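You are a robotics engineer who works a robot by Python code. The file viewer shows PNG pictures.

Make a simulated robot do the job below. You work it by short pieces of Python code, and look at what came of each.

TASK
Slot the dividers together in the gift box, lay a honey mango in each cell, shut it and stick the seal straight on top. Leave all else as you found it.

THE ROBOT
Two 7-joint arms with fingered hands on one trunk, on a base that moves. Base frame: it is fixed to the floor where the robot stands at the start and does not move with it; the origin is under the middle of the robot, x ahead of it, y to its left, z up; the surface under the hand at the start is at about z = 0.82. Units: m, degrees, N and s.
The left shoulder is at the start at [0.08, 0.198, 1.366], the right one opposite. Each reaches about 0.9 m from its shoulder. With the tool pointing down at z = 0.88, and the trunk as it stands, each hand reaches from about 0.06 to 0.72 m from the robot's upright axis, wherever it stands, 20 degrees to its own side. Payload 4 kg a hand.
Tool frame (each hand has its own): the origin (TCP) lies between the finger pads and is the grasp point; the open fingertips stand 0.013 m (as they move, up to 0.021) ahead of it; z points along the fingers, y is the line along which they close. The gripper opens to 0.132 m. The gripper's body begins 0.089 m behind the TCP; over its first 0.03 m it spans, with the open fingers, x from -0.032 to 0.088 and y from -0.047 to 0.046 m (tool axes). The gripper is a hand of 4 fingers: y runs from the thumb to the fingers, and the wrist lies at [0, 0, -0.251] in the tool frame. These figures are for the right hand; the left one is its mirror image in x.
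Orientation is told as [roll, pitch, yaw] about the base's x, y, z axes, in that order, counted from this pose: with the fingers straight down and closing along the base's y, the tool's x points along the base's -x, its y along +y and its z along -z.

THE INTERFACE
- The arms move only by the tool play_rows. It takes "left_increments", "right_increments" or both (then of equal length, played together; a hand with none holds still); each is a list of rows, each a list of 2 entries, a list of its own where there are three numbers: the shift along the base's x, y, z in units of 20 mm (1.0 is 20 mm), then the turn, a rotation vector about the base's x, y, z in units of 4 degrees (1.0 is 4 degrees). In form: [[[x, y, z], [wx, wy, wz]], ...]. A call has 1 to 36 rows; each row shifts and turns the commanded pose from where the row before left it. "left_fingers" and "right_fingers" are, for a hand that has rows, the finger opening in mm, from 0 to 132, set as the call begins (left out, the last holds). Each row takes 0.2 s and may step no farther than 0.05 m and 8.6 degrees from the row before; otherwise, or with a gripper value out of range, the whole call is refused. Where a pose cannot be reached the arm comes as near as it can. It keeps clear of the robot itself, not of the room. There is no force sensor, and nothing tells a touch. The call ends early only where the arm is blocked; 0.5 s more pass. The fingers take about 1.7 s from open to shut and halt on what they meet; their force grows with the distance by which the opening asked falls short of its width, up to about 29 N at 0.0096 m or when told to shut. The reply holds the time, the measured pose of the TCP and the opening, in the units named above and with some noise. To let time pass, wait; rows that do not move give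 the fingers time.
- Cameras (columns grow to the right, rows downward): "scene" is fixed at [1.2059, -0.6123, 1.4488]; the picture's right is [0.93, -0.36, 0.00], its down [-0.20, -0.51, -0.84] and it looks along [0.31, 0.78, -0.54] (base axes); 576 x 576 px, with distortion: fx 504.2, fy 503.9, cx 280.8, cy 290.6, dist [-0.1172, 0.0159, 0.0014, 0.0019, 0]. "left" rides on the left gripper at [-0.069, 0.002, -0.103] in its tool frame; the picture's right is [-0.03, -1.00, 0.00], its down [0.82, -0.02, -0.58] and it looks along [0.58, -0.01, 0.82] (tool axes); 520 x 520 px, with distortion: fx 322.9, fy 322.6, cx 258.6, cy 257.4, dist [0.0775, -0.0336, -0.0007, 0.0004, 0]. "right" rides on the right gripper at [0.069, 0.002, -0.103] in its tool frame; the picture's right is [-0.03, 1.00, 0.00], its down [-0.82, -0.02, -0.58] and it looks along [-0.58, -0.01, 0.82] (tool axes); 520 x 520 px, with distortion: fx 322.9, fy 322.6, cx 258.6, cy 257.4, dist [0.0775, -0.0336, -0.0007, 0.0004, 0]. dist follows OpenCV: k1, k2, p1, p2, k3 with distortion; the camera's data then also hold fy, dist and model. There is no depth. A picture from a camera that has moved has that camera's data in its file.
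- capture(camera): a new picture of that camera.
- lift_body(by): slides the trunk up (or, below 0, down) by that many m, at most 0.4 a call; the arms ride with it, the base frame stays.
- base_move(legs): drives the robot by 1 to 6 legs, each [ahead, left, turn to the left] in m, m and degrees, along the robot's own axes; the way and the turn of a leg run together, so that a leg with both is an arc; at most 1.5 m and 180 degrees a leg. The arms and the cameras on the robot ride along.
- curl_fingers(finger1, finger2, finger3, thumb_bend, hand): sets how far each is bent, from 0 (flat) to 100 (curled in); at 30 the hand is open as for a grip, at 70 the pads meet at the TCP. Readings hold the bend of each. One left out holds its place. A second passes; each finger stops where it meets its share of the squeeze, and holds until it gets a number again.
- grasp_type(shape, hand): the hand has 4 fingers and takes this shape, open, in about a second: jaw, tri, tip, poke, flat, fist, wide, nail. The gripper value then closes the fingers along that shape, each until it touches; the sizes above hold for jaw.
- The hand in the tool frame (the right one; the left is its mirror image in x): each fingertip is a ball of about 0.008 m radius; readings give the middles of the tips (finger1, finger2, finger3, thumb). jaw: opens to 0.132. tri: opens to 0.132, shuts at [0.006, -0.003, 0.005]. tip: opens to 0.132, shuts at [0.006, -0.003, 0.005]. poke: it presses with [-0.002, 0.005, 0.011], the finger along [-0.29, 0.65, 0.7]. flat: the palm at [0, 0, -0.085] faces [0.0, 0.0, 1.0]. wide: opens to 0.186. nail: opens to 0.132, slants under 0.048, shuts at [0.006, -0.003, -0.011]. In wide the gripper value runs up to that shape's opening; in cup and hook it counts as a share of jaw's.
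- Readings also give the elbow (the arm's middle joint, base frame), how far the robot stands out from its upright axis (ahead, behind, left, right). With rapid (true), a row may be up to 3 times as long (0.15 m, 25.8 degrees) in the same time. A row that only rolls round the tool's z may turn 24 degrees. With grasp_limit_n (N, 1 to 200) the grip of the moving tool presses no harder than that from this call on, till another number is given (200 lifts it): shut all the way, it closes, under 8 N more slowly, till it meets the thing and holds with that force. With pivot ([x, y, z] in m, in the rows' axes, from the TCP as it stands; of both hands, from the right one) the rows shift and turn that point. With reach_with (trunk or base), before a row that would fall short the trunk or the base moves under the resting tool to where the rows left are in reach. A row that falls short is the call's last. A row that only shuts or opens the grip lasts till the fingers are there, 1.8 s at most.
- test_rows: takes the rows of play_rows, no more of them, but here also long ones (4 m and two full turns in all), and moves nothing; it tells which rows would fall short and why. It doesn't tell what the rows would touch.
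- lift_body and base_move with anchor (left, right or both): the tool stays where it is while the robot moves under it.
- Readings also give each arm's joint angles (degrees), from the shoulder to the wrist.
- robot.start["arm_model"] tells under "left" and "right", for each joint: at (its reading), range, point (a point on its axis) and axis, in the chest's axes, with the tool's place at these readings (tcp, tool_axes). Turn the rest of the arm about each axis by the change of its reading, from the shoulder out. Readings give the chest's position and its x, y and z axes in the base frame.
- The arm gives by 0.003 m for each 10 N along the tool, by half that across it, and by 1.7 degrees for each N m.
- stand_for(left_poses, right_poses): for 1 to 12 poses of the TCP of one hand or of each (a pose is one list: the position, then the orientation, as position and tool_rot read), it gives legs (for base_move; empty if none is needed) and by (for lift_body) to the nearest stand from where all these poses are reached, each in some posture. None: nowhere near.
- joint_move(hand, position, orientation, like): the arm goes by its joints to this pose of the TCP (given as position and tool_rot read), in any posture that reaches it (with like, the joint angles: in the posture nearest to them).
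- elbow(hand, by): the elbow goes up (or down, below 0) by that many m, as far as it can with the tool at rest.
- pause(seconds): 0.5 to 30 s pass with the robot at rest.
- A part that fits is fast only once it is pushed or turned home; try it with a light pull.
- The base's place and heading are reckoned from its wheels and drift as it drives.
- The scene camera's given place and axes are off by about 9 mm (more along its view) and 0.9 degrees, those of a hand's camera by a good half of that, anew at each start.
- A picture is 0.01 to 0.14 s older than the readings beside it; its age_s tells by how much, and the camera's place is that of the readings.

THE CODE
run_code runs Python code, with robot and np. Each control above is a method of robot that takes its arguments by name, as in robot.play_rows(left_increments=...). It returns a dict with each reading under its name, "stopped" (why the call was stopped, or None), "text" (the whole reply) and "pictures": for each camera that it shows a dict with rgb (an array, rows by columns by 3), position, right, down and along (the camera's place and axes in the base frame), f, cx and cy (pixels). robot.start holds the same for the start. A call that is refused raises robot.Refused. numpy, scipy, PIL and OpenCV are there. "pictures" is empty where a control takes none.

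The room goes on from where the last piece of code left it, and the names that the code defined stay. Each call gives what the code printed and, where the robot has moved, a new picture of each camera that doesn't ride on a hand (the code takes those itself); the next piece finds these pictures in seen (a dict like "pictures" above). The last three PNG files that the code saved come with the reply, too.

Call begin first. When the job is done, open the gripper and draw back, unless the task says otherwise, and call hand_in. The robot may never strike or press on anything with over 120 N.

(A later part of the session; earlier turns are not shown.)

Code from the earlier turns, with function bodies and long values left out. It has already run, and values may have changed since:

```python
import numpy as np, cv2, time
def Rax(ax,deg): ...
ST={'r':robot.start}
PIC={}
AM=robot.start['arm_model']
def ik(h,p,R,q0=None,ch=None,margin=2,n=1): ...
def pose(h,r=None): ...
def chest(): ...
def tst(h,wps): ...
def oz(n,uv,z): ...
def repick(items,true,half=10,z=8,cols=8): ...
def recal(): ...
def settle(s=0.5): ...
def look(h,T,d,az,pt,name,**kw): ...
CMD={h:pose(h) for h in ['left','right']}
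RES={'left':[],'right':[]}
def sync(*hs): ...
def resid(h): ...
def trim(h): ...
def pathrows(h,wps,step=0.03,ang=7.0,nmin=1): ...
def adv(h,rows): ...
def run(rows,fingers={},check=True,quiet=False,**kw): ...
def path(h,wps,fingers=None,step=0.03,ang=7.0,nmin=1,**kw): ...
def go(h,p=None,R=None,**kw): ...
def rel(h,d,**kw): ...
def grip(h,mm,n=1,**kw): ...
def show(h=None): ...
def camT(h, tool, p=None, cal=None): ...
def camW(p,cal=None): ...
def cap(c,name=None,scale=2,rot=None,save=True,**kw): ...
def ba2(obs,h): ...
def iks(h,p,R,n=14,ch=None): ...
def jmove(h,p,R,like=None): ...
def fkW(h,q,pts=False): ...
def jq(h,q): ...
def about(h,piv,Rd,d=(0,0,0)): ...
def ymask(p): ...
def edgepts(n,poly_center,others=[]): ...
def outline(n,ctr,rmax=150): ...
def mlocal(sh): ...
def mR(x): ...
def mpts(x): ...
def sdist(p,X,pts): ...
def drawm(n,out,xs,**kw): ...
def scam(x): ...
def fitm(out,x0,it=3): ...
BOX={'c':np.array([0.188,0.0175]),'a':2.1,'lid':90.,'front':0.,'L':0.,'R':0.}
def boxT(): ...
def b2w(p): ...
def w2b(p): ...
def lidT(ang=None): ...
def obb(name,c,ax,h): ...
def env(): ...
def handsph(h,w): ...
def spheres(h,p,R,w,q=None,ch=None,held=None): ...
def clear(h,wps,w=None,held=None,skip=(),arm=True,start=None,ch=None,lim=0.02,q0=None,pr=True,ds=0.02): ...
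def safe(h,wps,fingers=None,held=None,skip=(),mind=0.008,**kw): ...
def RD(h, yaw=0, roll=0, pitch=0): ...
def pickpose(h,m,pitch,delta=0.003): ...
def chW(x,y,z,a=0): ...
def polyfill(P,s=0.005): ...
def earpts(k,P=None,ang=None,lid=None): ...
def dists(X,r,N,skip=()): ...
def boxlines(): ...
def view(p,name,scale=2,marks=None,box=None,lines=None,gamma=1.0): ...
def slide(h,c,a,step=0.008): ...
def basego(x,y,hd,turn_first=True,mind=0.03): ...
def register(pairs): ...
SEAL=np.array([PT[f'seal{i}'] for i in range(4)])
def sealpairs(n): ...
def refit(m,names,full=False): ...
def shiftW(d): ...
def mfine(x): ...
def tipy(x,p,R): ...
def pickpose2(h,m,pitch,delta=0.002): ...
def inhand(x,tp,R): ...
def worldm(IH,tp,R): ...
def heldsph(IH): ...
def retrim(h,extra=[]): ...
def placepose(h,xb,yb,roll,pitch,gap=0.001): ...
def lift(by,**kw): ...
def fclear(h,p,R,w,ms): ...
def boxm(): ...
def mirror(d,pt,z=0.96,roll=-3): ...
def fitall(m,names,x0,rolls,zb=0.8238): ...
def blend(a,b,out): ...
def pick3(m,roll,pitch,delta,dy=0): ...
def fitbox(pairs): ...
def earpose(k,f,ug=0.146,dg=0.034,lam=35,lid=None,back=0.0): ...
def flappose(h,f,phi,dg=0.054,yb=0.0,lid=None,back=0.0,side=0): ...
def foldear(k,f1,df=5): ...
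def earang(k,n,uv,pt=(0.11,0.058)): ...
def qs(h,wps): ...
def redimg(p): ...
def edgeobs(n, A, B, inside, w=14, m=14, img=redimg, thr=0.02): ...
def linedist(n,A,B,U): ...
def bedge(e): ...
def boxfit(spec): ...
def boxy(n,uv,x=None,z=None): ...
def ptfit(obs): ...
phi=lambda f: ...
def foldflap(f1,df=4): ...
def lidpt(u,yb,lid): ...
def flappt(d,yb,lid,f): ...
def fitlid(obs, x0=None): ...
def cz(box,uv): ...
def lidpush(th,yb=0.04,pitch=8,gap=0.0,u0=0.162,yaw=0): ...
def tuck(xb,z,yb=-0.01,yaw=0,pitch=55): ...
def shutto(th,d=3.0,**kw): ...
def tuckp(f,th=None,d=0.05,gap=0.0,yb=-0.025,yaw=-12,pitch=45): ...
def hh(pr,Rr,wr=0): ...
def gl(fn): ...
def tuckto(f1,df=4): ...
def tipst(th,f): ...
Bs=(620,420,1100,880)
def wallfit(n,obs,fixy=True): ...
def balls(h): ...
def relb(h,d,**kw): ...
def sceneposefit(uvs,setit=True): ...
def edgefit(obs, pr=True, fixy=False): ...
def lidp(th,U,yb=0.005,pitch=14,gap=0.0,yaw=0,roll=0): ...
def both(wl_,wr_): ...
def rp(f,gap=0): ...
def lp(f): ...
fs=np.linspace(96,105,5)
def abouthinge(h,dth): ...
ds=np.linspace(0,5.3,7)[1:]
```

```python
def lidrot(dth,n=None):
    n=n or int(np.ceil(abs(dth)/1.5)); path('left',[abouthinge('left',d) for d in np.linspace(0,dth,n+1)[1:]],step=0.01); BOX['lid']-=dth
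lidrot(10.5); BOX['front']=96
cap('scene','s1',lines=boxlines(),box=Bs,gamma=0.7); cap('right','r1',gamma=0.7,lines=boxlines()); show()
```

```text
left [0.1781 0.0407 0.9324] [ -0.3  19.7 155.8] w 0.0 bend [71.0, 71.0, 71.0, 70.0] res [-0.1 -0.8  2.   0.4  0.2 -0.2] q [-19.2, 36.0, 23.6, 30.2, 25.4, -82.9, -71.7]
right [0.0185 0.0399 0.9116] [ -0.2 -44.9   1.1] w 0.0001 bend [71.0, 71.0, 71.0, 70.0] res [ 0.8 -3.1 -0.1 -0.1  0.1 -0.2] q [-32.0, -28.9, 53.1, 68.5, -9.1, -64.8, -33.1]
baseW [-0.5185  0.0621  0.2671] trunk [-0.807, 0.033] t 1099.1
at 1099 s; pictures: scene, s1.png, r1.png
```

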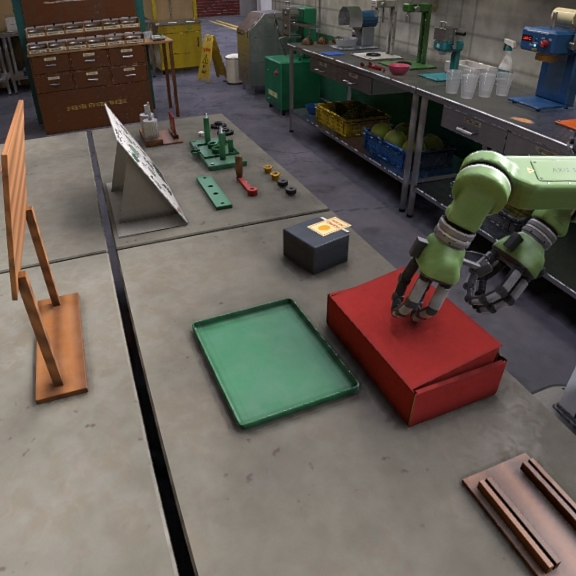

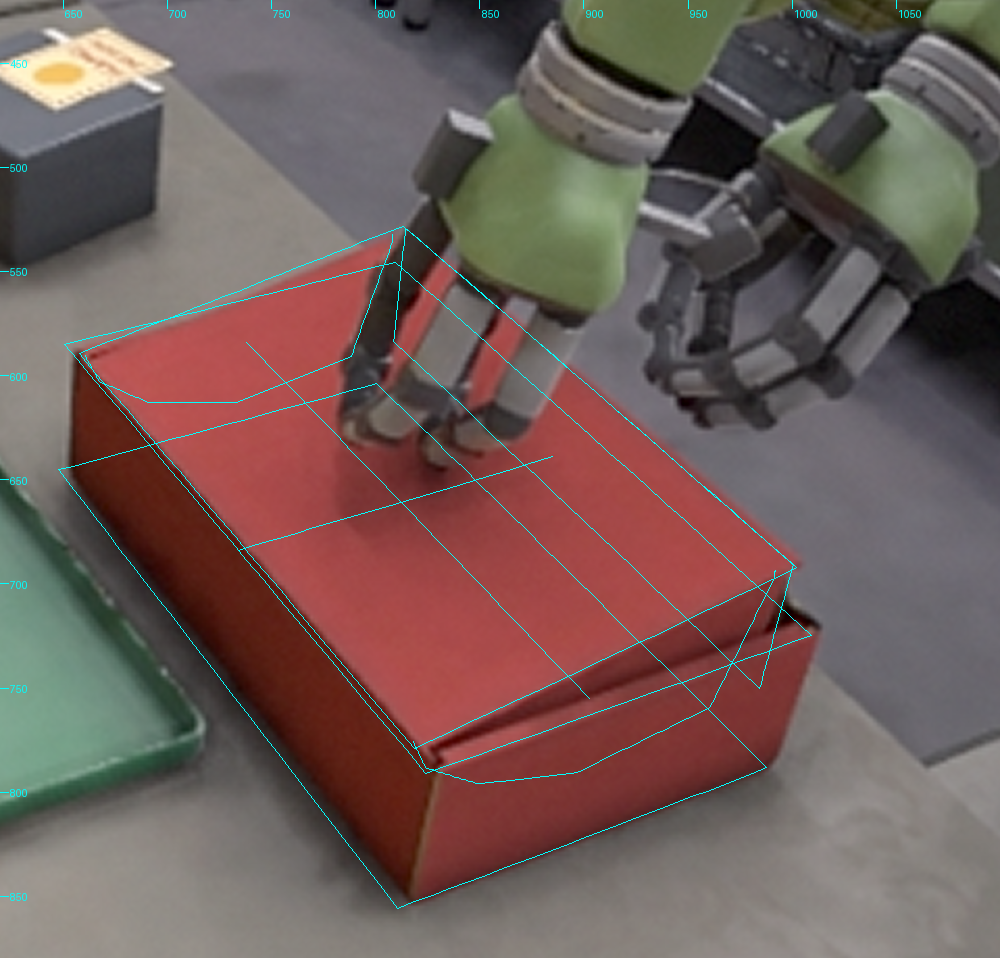

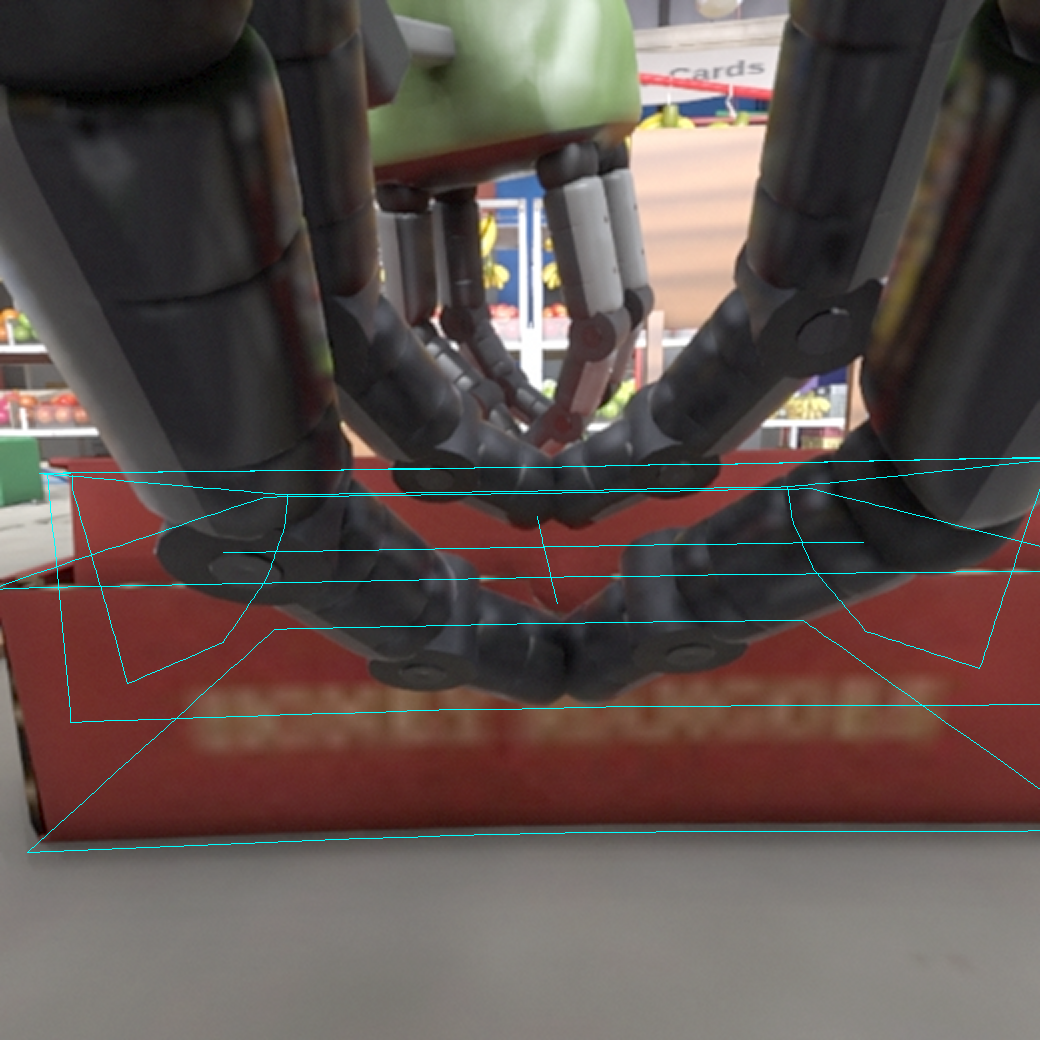

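```python
grip('right',132)
lidrot(10.0); BOX['lid']=0; BOX['front']=91
cap('scene','s1',box=Bs,gamma=0.7); cap('right','r1',gamma=0.7); show(); print(np.round(balls('left'),4))
```

```text
left [0.174  0.0412 0.9172] [ -0.3  19.7 155.8] w 0.0 bend [71.0, 71.0, 71.0, 70.0] res [-1.4 -0.3  2.3  0.4  0.2 -0.2] q [-19.3, 36.7, 21.3, 29.3, 24.4, -80.0, -72.8]
right [0.0183 0.0398 0.9116] [ -0.2 -44.9   1.1] w 0.1319 bend [30.0, 30.0, 30.0, 30.0] res [ 0.6 -3.1 -0.1 -0.1  0.1 -0.2] q [-32.0, -28.9, 53.1, 68.4, -9.1, -64.8, -33.1]
baseW [-0.5185  0.0621  0.2671] trunk [-0.807, 0.033] t 1102.0
[[-0.0042  0.0054  0.9067]
 [ 0.0266 -0.0091  0.9183]
 [ 0.0311  0.      0.9187]
 [-0.0003  0.0145  0.9058]]
at 1102 s; pictures: scene, s1.png, r1.png
```

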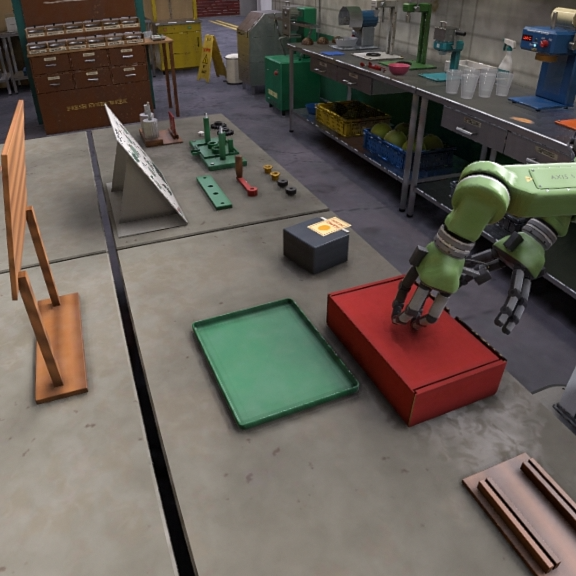

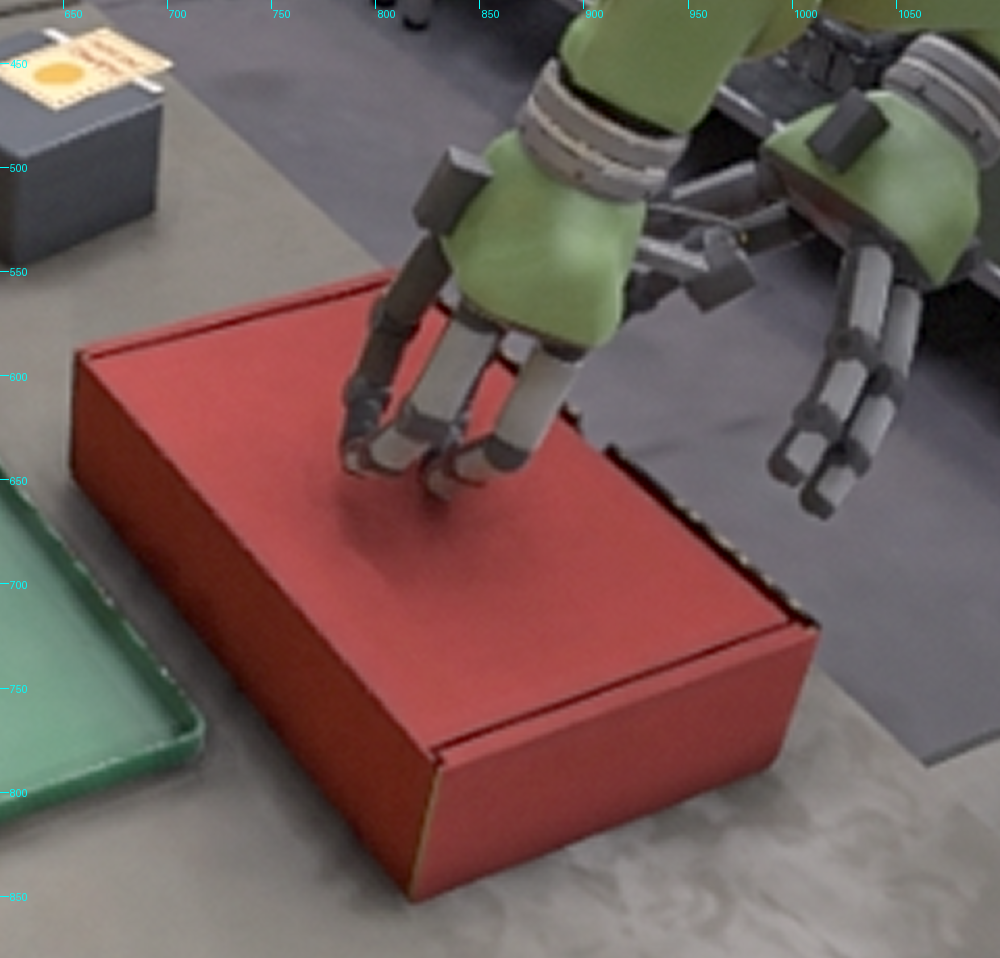

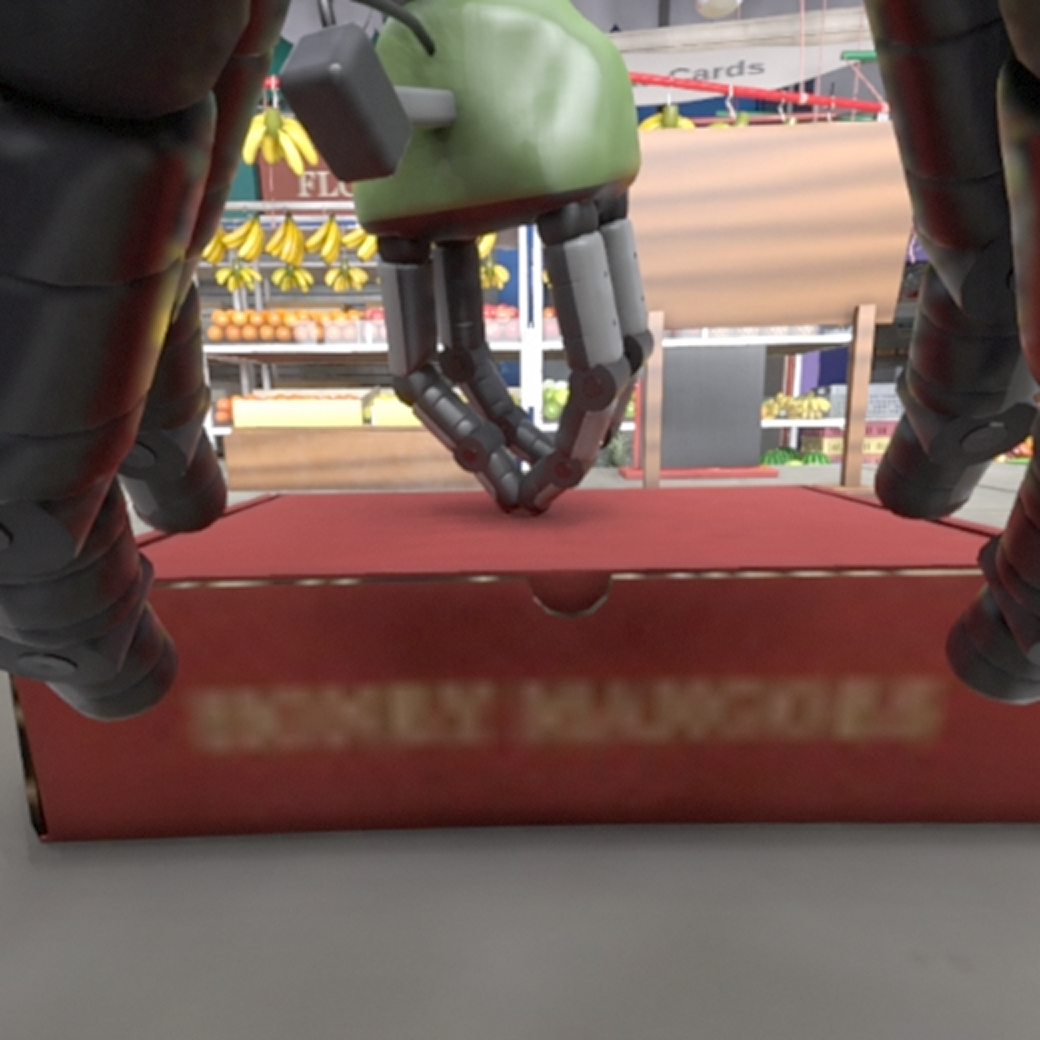

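```python
PIC['rA']=PIC['r1']
rel('left',[0,0,-0.0015]); cap('right','rB',gamma=0.7,box=(380,460,760,660))
rel('left',[0,0,0.0135],step=0.003); settle(2)
cap('scene','s1',box=Bs,gamma=0.7); cap('right','r1',gamma=0.7,box=(380,460,760,660)); show('left')
```

```text
left [0.1733 0.0411 0.9278] [ -0.3  19.7 155.8] w 0.0 bend [71.0, 71.0, 71.0, 70.0] res [-2.1 -0.4  0.9  0.4  0.2 -0.2] q [-19.3, 35.2, 23.8, 30.4, 25.2, -82.4, -71.8]
at 1106 s; pictures: scene, rB.png, s1.png, r1.png
```

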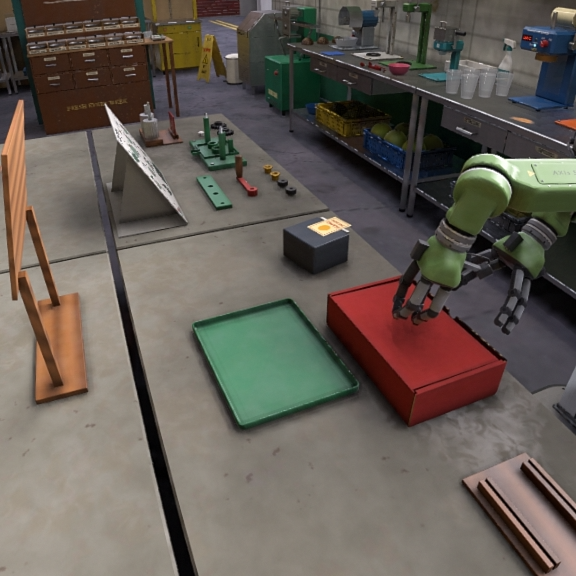

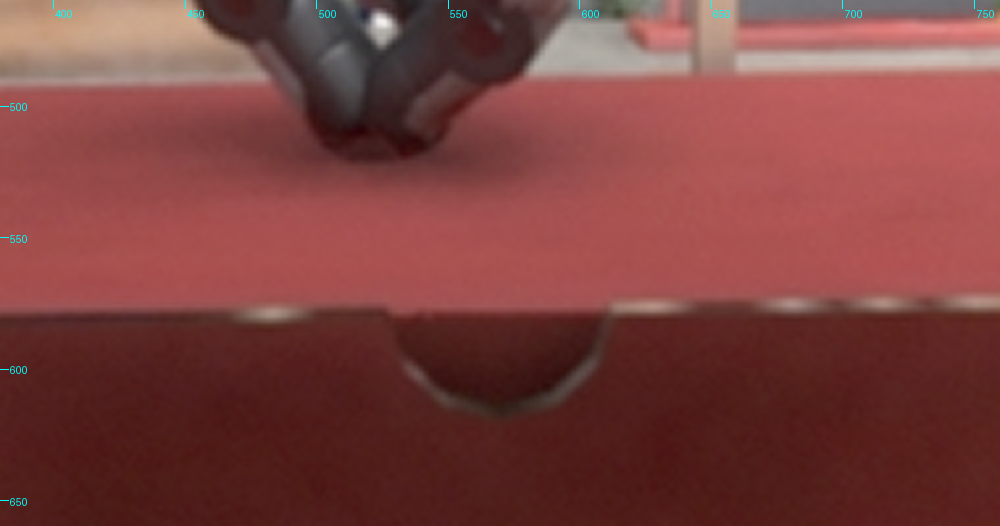

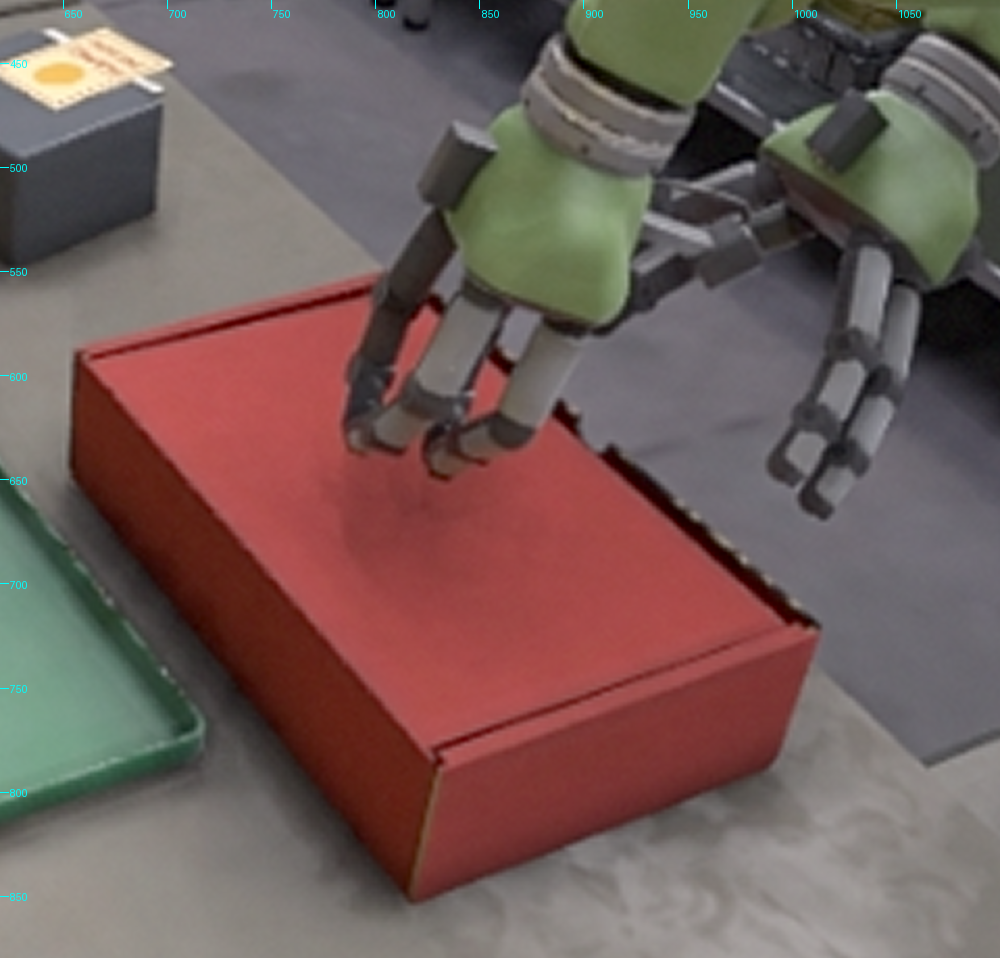

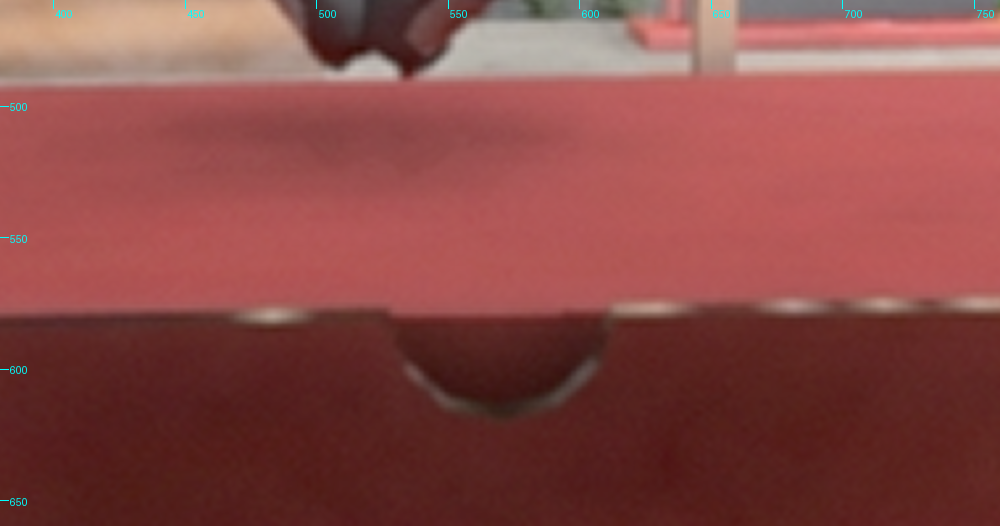

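```python
BOX['lid']=-0.8; BOX['front']=90
wl=[(CMD['left'][0]+[0,0,0.05],CMD['left'][1]),([0.11,0.16,1.06],RD('left',-20,0,15))]
qs('left',wl); safe('left',wl[:1],mind=0.002); safe('left',wl[1:],fingers=132)
wr=[([0.02,0.0,0.99],RD('right',0,0,35)),([0.08,-0.15,1.02],RD('right',10,0,15)),([0.13,-0.36,0.99],RD('right',15,0,0))]
o=qs('right',wr); clear('right',wr); print(tst('right',wr))
if o[:,1].min()>-40 and o[:,7].max()<1:
    safe('right',wr); settle(); show(); cap('right','r1',lines=[np.vstack([SEAL,SEAL[:1]])]); cap('left','l1',lines=boxlines())
```

```text
q2 [36 35 34 24 17 11] last [  -9   11   60   42   46 -123  -58    0] miss 0.0
left near {} 
off aim left [-2.9 -0.5  2.8  0.3  0.1 -0.3]
left near {} 
left near {} 
q2 [-30 -31 -31 -26 -16  -3  10  28  55] last [  22   55   16   18   35 -108  -92    0] miss 0.0
right near {} 
every row is in reach
right near {} 
off aim right [ 1.2 -5.1 -1.   0.1  0.1 -0.5]
left [0.1096 0.158  1.0634] [ -0.2  14.8 159.7] w 0.1318 bend [29.0, 30.0, 30.0, 30.0] res [-0.4 -2.   3.4  0.3  0.1 -0.3] q [-9.4, 9.6, 62.1, 43.0, 46.1, -124.2, -57.0]
right [ 0.1315 -0.3643  0.9896] [ 0.   0.  14.5] w 0.1319 bend [30.0, 30.0, 30.0, 30.0] res [ 1.5 -4.3 -0.4  0.  -0.  -0.5] q [22.1, 52.6, 21.4, 15.2, 34.6, -108.1, -91.7]
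baseW [-0.5185  0.0621  0.2671] trunk [-0.807, 0.033] t 1113.0
at 1113 s; pictures: scene, r1.png, l1.png
```

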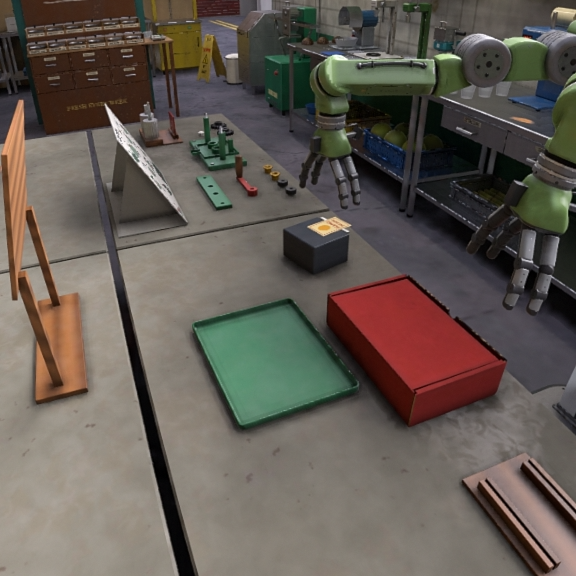

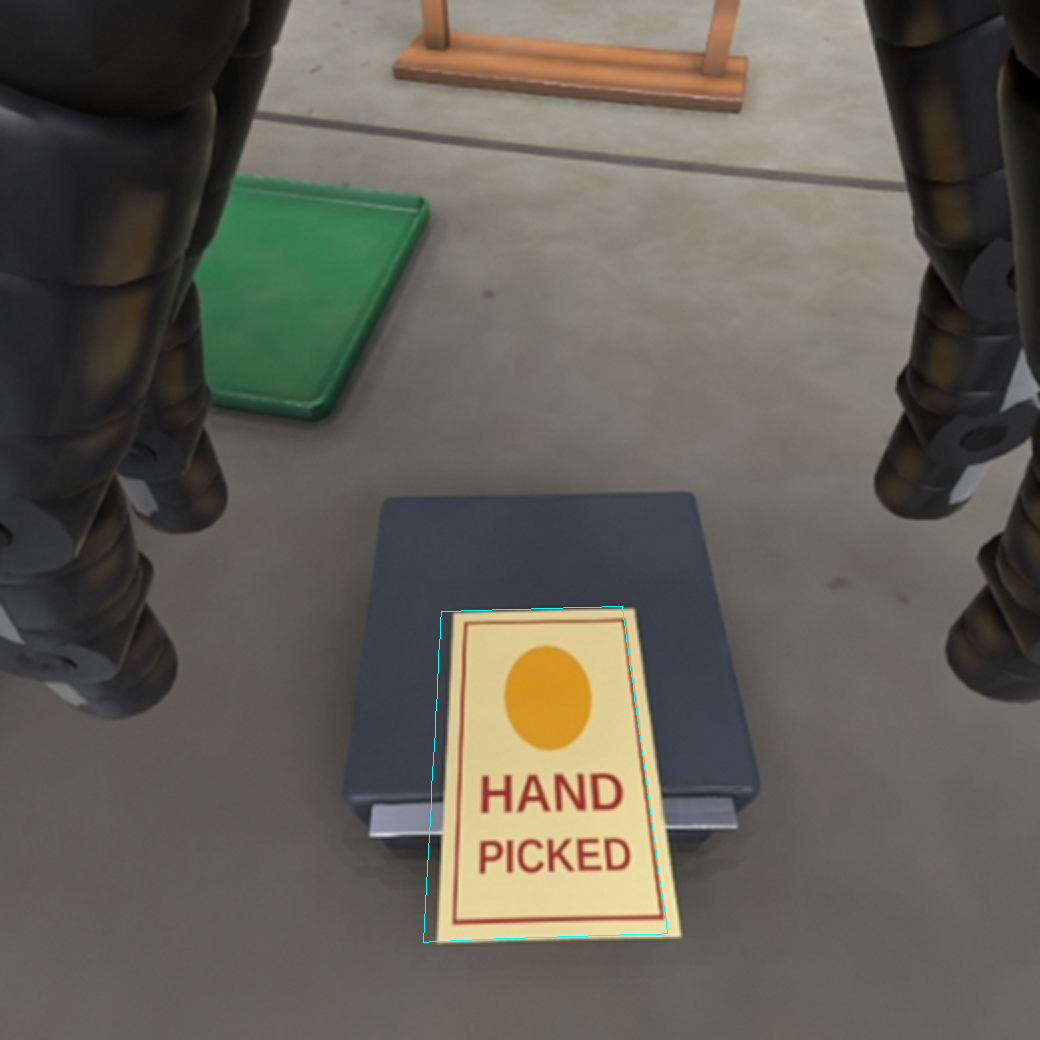

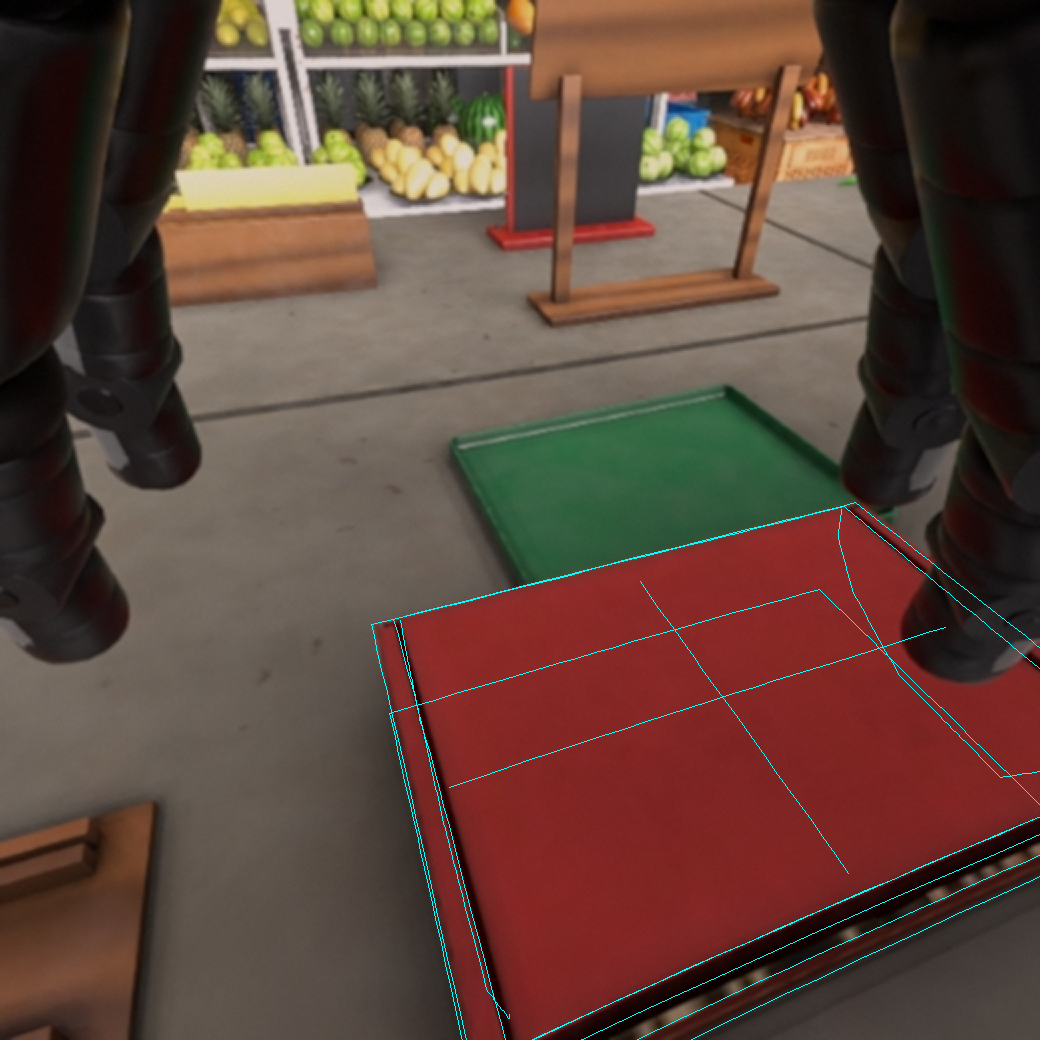

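```python
print(np.round(np.mean(RES['right'],0),2),len(RES['right']),np.round(np.mean(RES['left'],0),2),len(RES['left']))
RES['right']=RES['right'][-10:]+[resid('right')]*3; trim('right')
RES['left']=[resid('left'),np.array([-2.1,-0.4,0.9,.4,.2,-.2]),np.array([-2.9,-0.5,2.8,.3,.1,-.3]),np.array([-0.9,-0.9,0.4,.4,.2,-.2])]; trim('left')
cap('right','r1',save=False)
Q=np.array([oz('r1',uv,0.8964) for uv in [(453,612),(635,607),(681,937),(437,942)]]); print(np.round(Q,4), np.round(np.linalg.norm(Q-np.roll(Q,1,0),axis=1),4)); print(np.round(Q-np.array(SEAL),4))
ax_=(Q[0]+Q[1]-Q[2]-Q[3]); print('yaw',np.degrees(np.arctan2(ax_[1],ax_[0]))); ax_/=np.linalg.norm(ax_); Nn=(Q[2]+Q[3])/2
for uv in [(370,836),(738,828),(371,806),(345,797),(758,790)]: print(uv,round((oz('r1',uv,0.896)-Nn)@ax_,4))
```

```text
[ 0.17 -2.33 -0.17 -0.09 -0.01 -0.16] 18 [-0.83  0.59  1.46  0.24  0.1  -0.11] 44
trim right [ 0.8763 -2.9802 -0.3154 -0.0669  0.0372 -0.2279] 13
trim left [-1.5635 -0.9405  1.875   0.3376  0.1553 -0.2454] 4
[[ 0.1599 -0.3261  0.8964]
 [ 0.1758 -0.3847  0.8964]
 [ 0.0877 -0.4075  0.8964]
 [ 0.0725 -0.3492  0.8964]] [0.0904 0.0608 0.0909 0.0602]
[[ 0.0005 -0.0034 -0.0001]
 [ 0.0007 -0.0037 -0.0001]
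 [-0.     -0.0029  0.0001]
 [ 0.0005 -0.003   0.0002]]
yaw 14.662959168983996
(370, 836) 0.0239
(738, 828) 0.0241
(371, 806) 0.0314
(345, 797) 0.0339
(758, 790) 0.0336
at 1113 s; pictures: none, as the robot has not moved
```

```python
SQ=Q.copy(); SN=Nn.copy(); SAX=ax_.copy(); SYAW=14.7
def sealpick(back=0.0,s=0.013,tilt=2,dz=0.0):
    R=RD('right',90+SYAW,90-tilt,0); return SN+SAX*(s-back)-R[:,2]*0.005+[0,0,dz],R
def sealput(al=28,up=0.0,s=0.013,xfar=0.045):
    R=RD('right',90+BOX['a'],90-al,0); far=b2w([xfar,0,0.8945+up]); return far-R[:,2]*(0.09-s+0.005),R
print(sealpick()[1].round(2))
wr=[([0.09,-0.37,1.02],RD('right',55,0,15)),([0.05,-0.385,0.98],RD('right',95,45,0)),sealpick(0.05,dz=0.02,tilt=12),sealpick(0.04),sealpick(0)]
o=qs('right',wr); print(np.round(o[2::3])); clear('right',wr,40); print(tst('right',wr))
c0,C0=chest()
for dx,dy in ((0,0),(0,-0.08),(-0.04,-0.08),(0.04,-0.1),(0,-0.14)):
    ch=(c0+np.array([dx,dy,0]),C0)
    a1=ik('right',*sealpick(0.04),q0=o[-1,:7],ch=ch); a2=ik('right',*sealput(),q0=[-35,-20,45,85,-20,-70,-120],ch=ch)
    R_=RD('left',-35,10,15); a3=ik('left',b2w([0.05,0,0.915]),R_,q0=[-19,37,24,29,26,-84,-71],ch=ch)
    print(dx,dy,[(round(a_[0],4),np.round(a_[2]).astype(int).tolist()) for a_ in (a1,a2,a3)])
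```

```text
[[ 0.25 -0.03  0.97]
 [-0.97 -0.01  0.25]
 [ 0.   -1.   -0.03]]
q2 [42 36 33 15  4 23 19 12 24 26 29 33 35 37 39] last [  47   39  -20   34  -96   78 -153    0] miss 12.6
[[  30.   33.   40.   29.   58. -123. -130.    0.]
 [  36.   23.  -12.  106.   54. -106. -172.    6.]
 [  53.   24.  -23.   75. -119.   77. -121.    0.]
 [  52.   33.  -23.   48. -102.   82. -147.    0.]
 [  47.   39.  -20.   34.  -96.   78. -153.    0.]]
right near {'disp': (-2, 'finger', 4)} IK miss 0.080
right hand would fall short: row 12, 13, 14, 15, 16, 17, 18, 19, 20 (row 12: joint 7 at its end (1 is at the shoulder); short by 0.006 m and 5.0 degrees; another posture of the arm reaches the last pose; with reach_with the robot looks for a place from which the rows are in reach)
0 0 [(np.float64(0.0), [52, 32, -20, 47, -102, 82, -147]), (np.float64(0.0), [-26, -5, 29, 65, -28, -42, -124]), (np.float64(0.0079), [-14, 67, -12, 19, 34, -65, -98])]
0 -0.08 [(np.float64(0.0), [44, 17, -20, 68, -97, 71, -137]), (np.float64(0.0), [-35, 5, 24, 58, -36, -48, -109]), (np.float64(0.0049), [-7, 68, -12, 19, 37, -72, -103])]
-0.04 -0.08 [(np.float64(0.0), [40, 24, -20, 59, -92, 67, -140]), (np.float64(0.0), [-32, 14, 19, 51, -38, -44, -110]), (np.float64(0.0137), [-7, 67, -12, 19, 33, -61, -106])]
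0.04 -0.1 [(np.float64(0.0), [46, 8, -19, 77, -100, 74, -136]), (np.float64(0.0), [-41, 0, 26, 62, -37, -54, -103]), (np.float64(0.0), [-5, 48, 12, 22, 43, -88, -97])]
0 -0.14 [(np.float64(0.0), [35, 10, -20, 77, -90, 62, -135]), (np.float64(0.0), [-41, 16, 19, 50, -41, -52, -99]), (np.float64(0.0041), [-1, 68, -12, 19, 39, -75, -107])]
at 1113 s; pictures: scene
```

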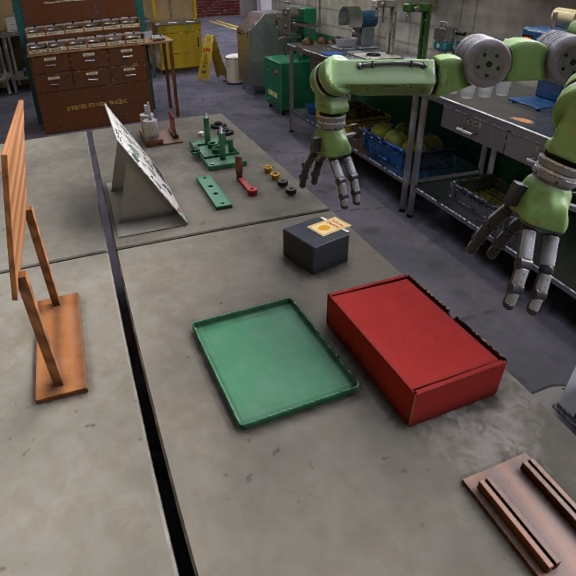

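```python
print(np.array(AM['right']['range']).tolist())
FL=np.diag([-1.,-1.,1.])
def sol(h,w,ch,seeds):
    best=[]
    for s_ in seeds:
        e,ea,q=ik(h,w[0],w[1],q0=s_,ch=ch,margin=5)
        if e<0.001 and ea<0.5: best.append(np.round(q).astype(int).tolist())
    return best[:2]
for bx,by,dz in ((-0.52,0.06,0),(-0.52,-0.1,0),(-0.52,-0.25,0),(-0.52,-0.4,0),(-0.58,-0.4,-0.1),(-0.52,-0.4,-0.15)):
    ch=(c0+np.array([bx+0.5185,by-0.0621,dz]),C0); w=sealpick(0.02)
    print(bx,by,dz,'camR',sol('right',w,ch,[[-35,-20,30,85,-60,-50,-95],[30,0,0,80,-120,-60,-30]]),'camL',sol('right',(w[0],w[1]@FL),ch,[[-35,-20,30,85,-60,-50,85],[40,10,0,70,100,-70,-100],[40,10,-10,70,-100,70,30]]))
w=sealput(); print('put camL',sol('right',(w[0],w[1]@FL),(c0,C0),[[-26,-5,29,65,-28,-42,56],[-26,-5,29,65,-150,42,0]]))
```

```text
[[-107.0, 107.0], [-66.0, 124.0], [-26.0, 95.0], [2.0, 147.0], [-164.0, 164.0], [-164.0, 164.0], [-172.0, 172.0]]
-0.52 0.06 0 camR [[49, 26, -3, 33, -99, 79, -149], [49, 29, -11, 38, -99, 79, -148]] camL [[49, 26, -3, 33, -99, 79, 31], [49, 29, -10, 38, 126, -79, -103]]
-0.52 -0.1 0 camR [[29, -4, 9, 60, -83, 56, -137]] camL [[29, -3, 9, 60, -83, 55, 43], [29, 3, -5, 69, 125, -55, -106]]
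-0.52 -0.25 0 camR [[-1, -9, 7, 68, -41, 30, -158]] camL [[-1, -10, 8, 68, -41, 30, 22], [-1, -3, -6, 76, 153, -29, -142]]
-0.52 -0.4 0 camR [[-30, -1, 6, 61, -136, -31, -24], [-30, 2, -2, 66, -135, -31, -25]] camL [[-30, -1, 5, 61, -136, -31, 156], [-30, 4, -7, 68, 29, 31, -41]]
-0.58 -0.4 -0.1 camR [[-25, 1, 7, 78, -102, -13, -71], [-25, -2, 13, 74, -105, -13, -68]] camL [[-25, 1, 7, 77, -102, -13, 109], [-25, 6, -4, 84, 75, 13, -81]]
-0.52 -0.4 -0.15 camR [[-30, -20, 27, 85, -69, -19, -102], [-30, -20, 28, 85, -69, -19, -102]] camL [[-30, -20, 27, 85, -69, -19, 78], [-30, -9, 7, 98, 110, 20, -121]]
put camL [[-26, -5, 29, 65, -28, -42, 56], [-26, -7, 35, 61, -30, -41, 57]]
at 1113 s; pictures: none, as the robot has not moved
```

```python
def sealpick(back=0.0,s=0.013,tilt=2,dz=0.0):
    R=RD('right',-90+SYAW,-(90-tilt),0); return SN+SAX*(s-back)-R[:,2]*0.005+[0,0,dz],R
def sealput(al=28,up=0.0,s=0.013,xfar=0.045):
    R=RD('right',-90+BOX['a'],-(90-al),0); far=b2w([xfar,0,0.8945+up]); return far-R[:,2]*(0.09-s+0.005),R
print(sealpick()[1].round(2))
wr=[([0.07,-0.37,1.0],RD('right',-30,-10,10)),([0.03,-0.385,0.97],RD('right',-70,-45,0)),sealpick(0.06,dz=0.02,tilt=14),sealpick(0.045)]
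o=qs('right',wr+[sealpick(0)]); print(np.round(o[2::3])); d_=clear('right',wr,40)[0]; t_=tst('right',wr+[sealpick(0)]); print(t_)
if o[:,1].min()>-40 and o[:,7].max()<1 and t_.startswith('every') and d_>0.015:
    grip('right',30); safe('right',wr); settle(); show('right'); cap('right','r1',lines=[np.vstack([SQ,SQ[:1]])])
```

```text
[[-0.25  0.03  0.97]
 [ 0.97  0.01  0.25]
 [ 0.    1.   -0.03]]
q2 [ 38  24  12   4  -4 -12 -12 -10  -4   1   8  17  20  24  30] last [  47   30    3   17  130  -79 -111    0] miss 0.0
[[  29.   12.   61.   28.   46. -111.  -51.    0.]
 [  46.  -12.   66.   39.   68.  -90.  -43.    0.]
 [  54.   -4.   40.   35.  105.  -77.  -84.    0.]
 [  53.   17.   15.   22.  126.  -84. -103.    0.]
 [  47.   30.    3.   17.  130.  -79. -111.    0.]]
right near {} 
every row is in reach
right near {} 
right [ 0.0434 -0.3883  0.897 ] [ 87.6   0.2 -75.4] w 0.0309 bend [61.0, 61.0, 61.0, 60.0] res [-0.9 -0.6  0.4  0.1  0.4 -0.1] q [53.1, 11.9, 23.8, 19.4, 125.6, -83.2, -102.4]
at 1121 s; pictures: scene, r1.png
```

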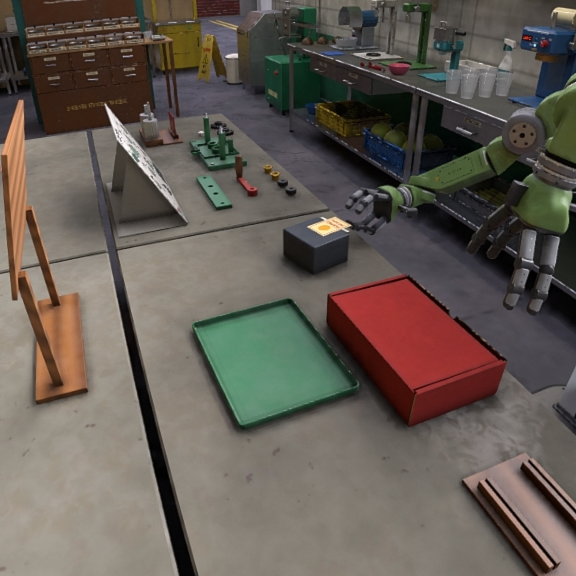

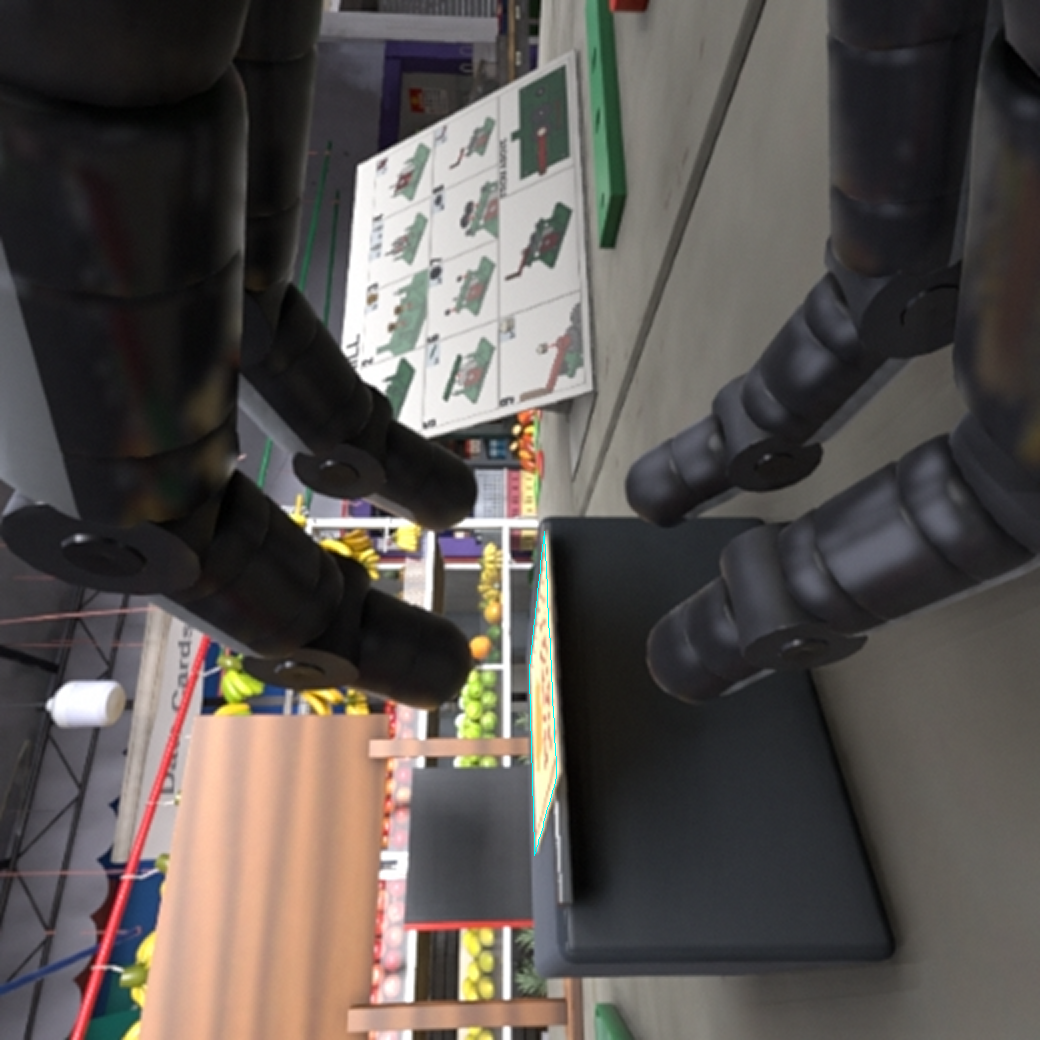

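```python
go('right',*sealpick(0),step=0.008); settle(); show('right')
cap('right','r1',lines=[np.vstack([SQ,SQ[:1]])],box=(360,380,760,900)); cap('scene','s1',box=(540,340,840,560))
p_,R_=pose('right'); T_=p_+np.array(ST['r']['right_fingertips'])@R_.T-SN; print(np.round(np.c_[T_@SAX,T_@np.cross([0,0,1],SAX),T_[:,2]],4))
```

```text
right [ 0.0895 -0.3769  0.8953] [ 87.6   0.2 -75.4] w 0.0309 bend [61.0, 61.0, 61.0, 60.0] res [ 1.7 -0.6 -1.3  0.1  0.4 -0.1] q [47.3, 23.3, 12.5, 16.4, 128.8, -78.4, -108.4]
[[ 0.0158  0.0165  0.0222]
 [ 0.0155 -0.0191  0.0219]
 [ 0.0134 -0.0187 -0.0244]
 [ 0.0139  0.0169 -0.0237]]
at 1124 s; pictures: scene, r1.png, s1.png
```

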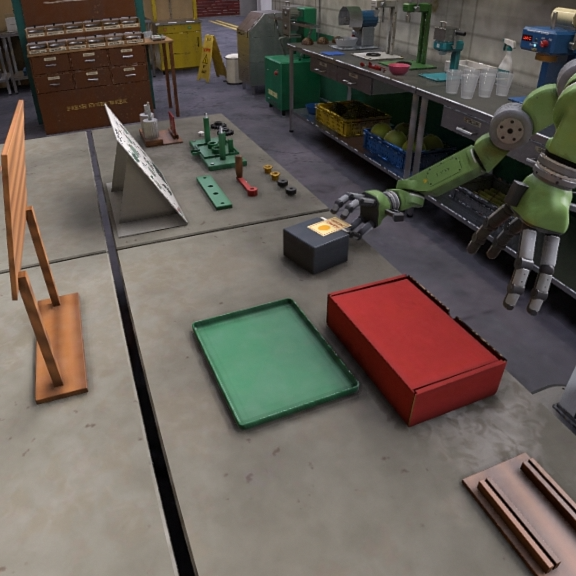

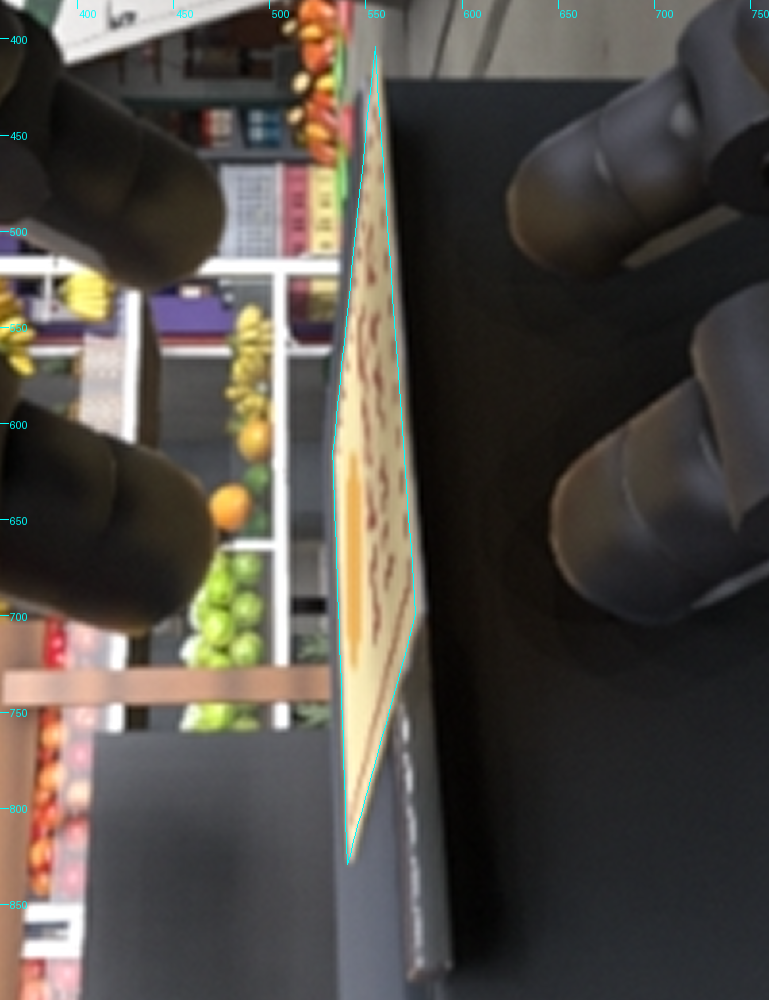

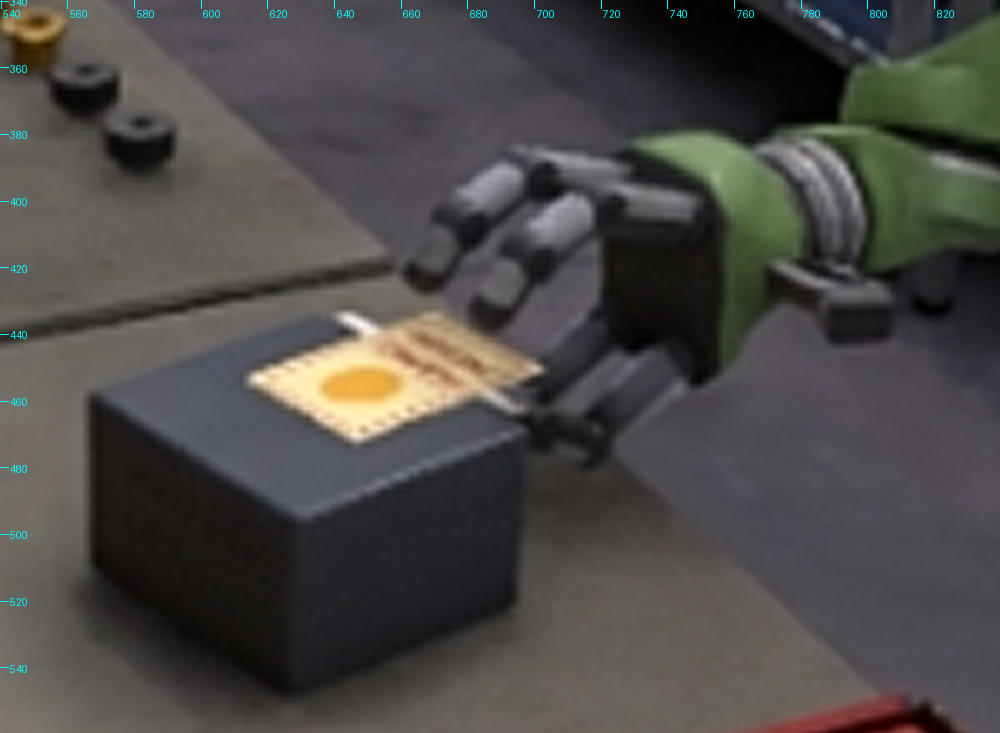

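```python
rel('right',[0,0,-0.001]); grip('right',0,grasp_limit_n=10); settle(); show('right')
cap('right','r1',lines=[np.vstack([SQ,SQ[:1]])],box=(360,380,760,900)); cap('scene','sD',box=(540,340,840,560)); print(ST['r']['right_fingertips'])
```

```text
right [ 0.0905 -0.3764  0.8942] [ 87.7   0.2 -75.4] w 0.0001 bend [71.0, 71.0, 71.0, 71.0] res [ 2.6 -0.1 -1.4  0.1  0.3 -0.1] q [47.2, 24.2, 11.4, 16.2, 129.2, -78.5, -108.8]
[[0.0178, 0.0057, 0.0054], [-0.0183, 0.0061, 0.0053], [-0.0184, -0.0056, 0.0052], [0.018, -0.0058, 0.0044]]
at 1127 s; pictures: scene, r1.png, sD.png
```

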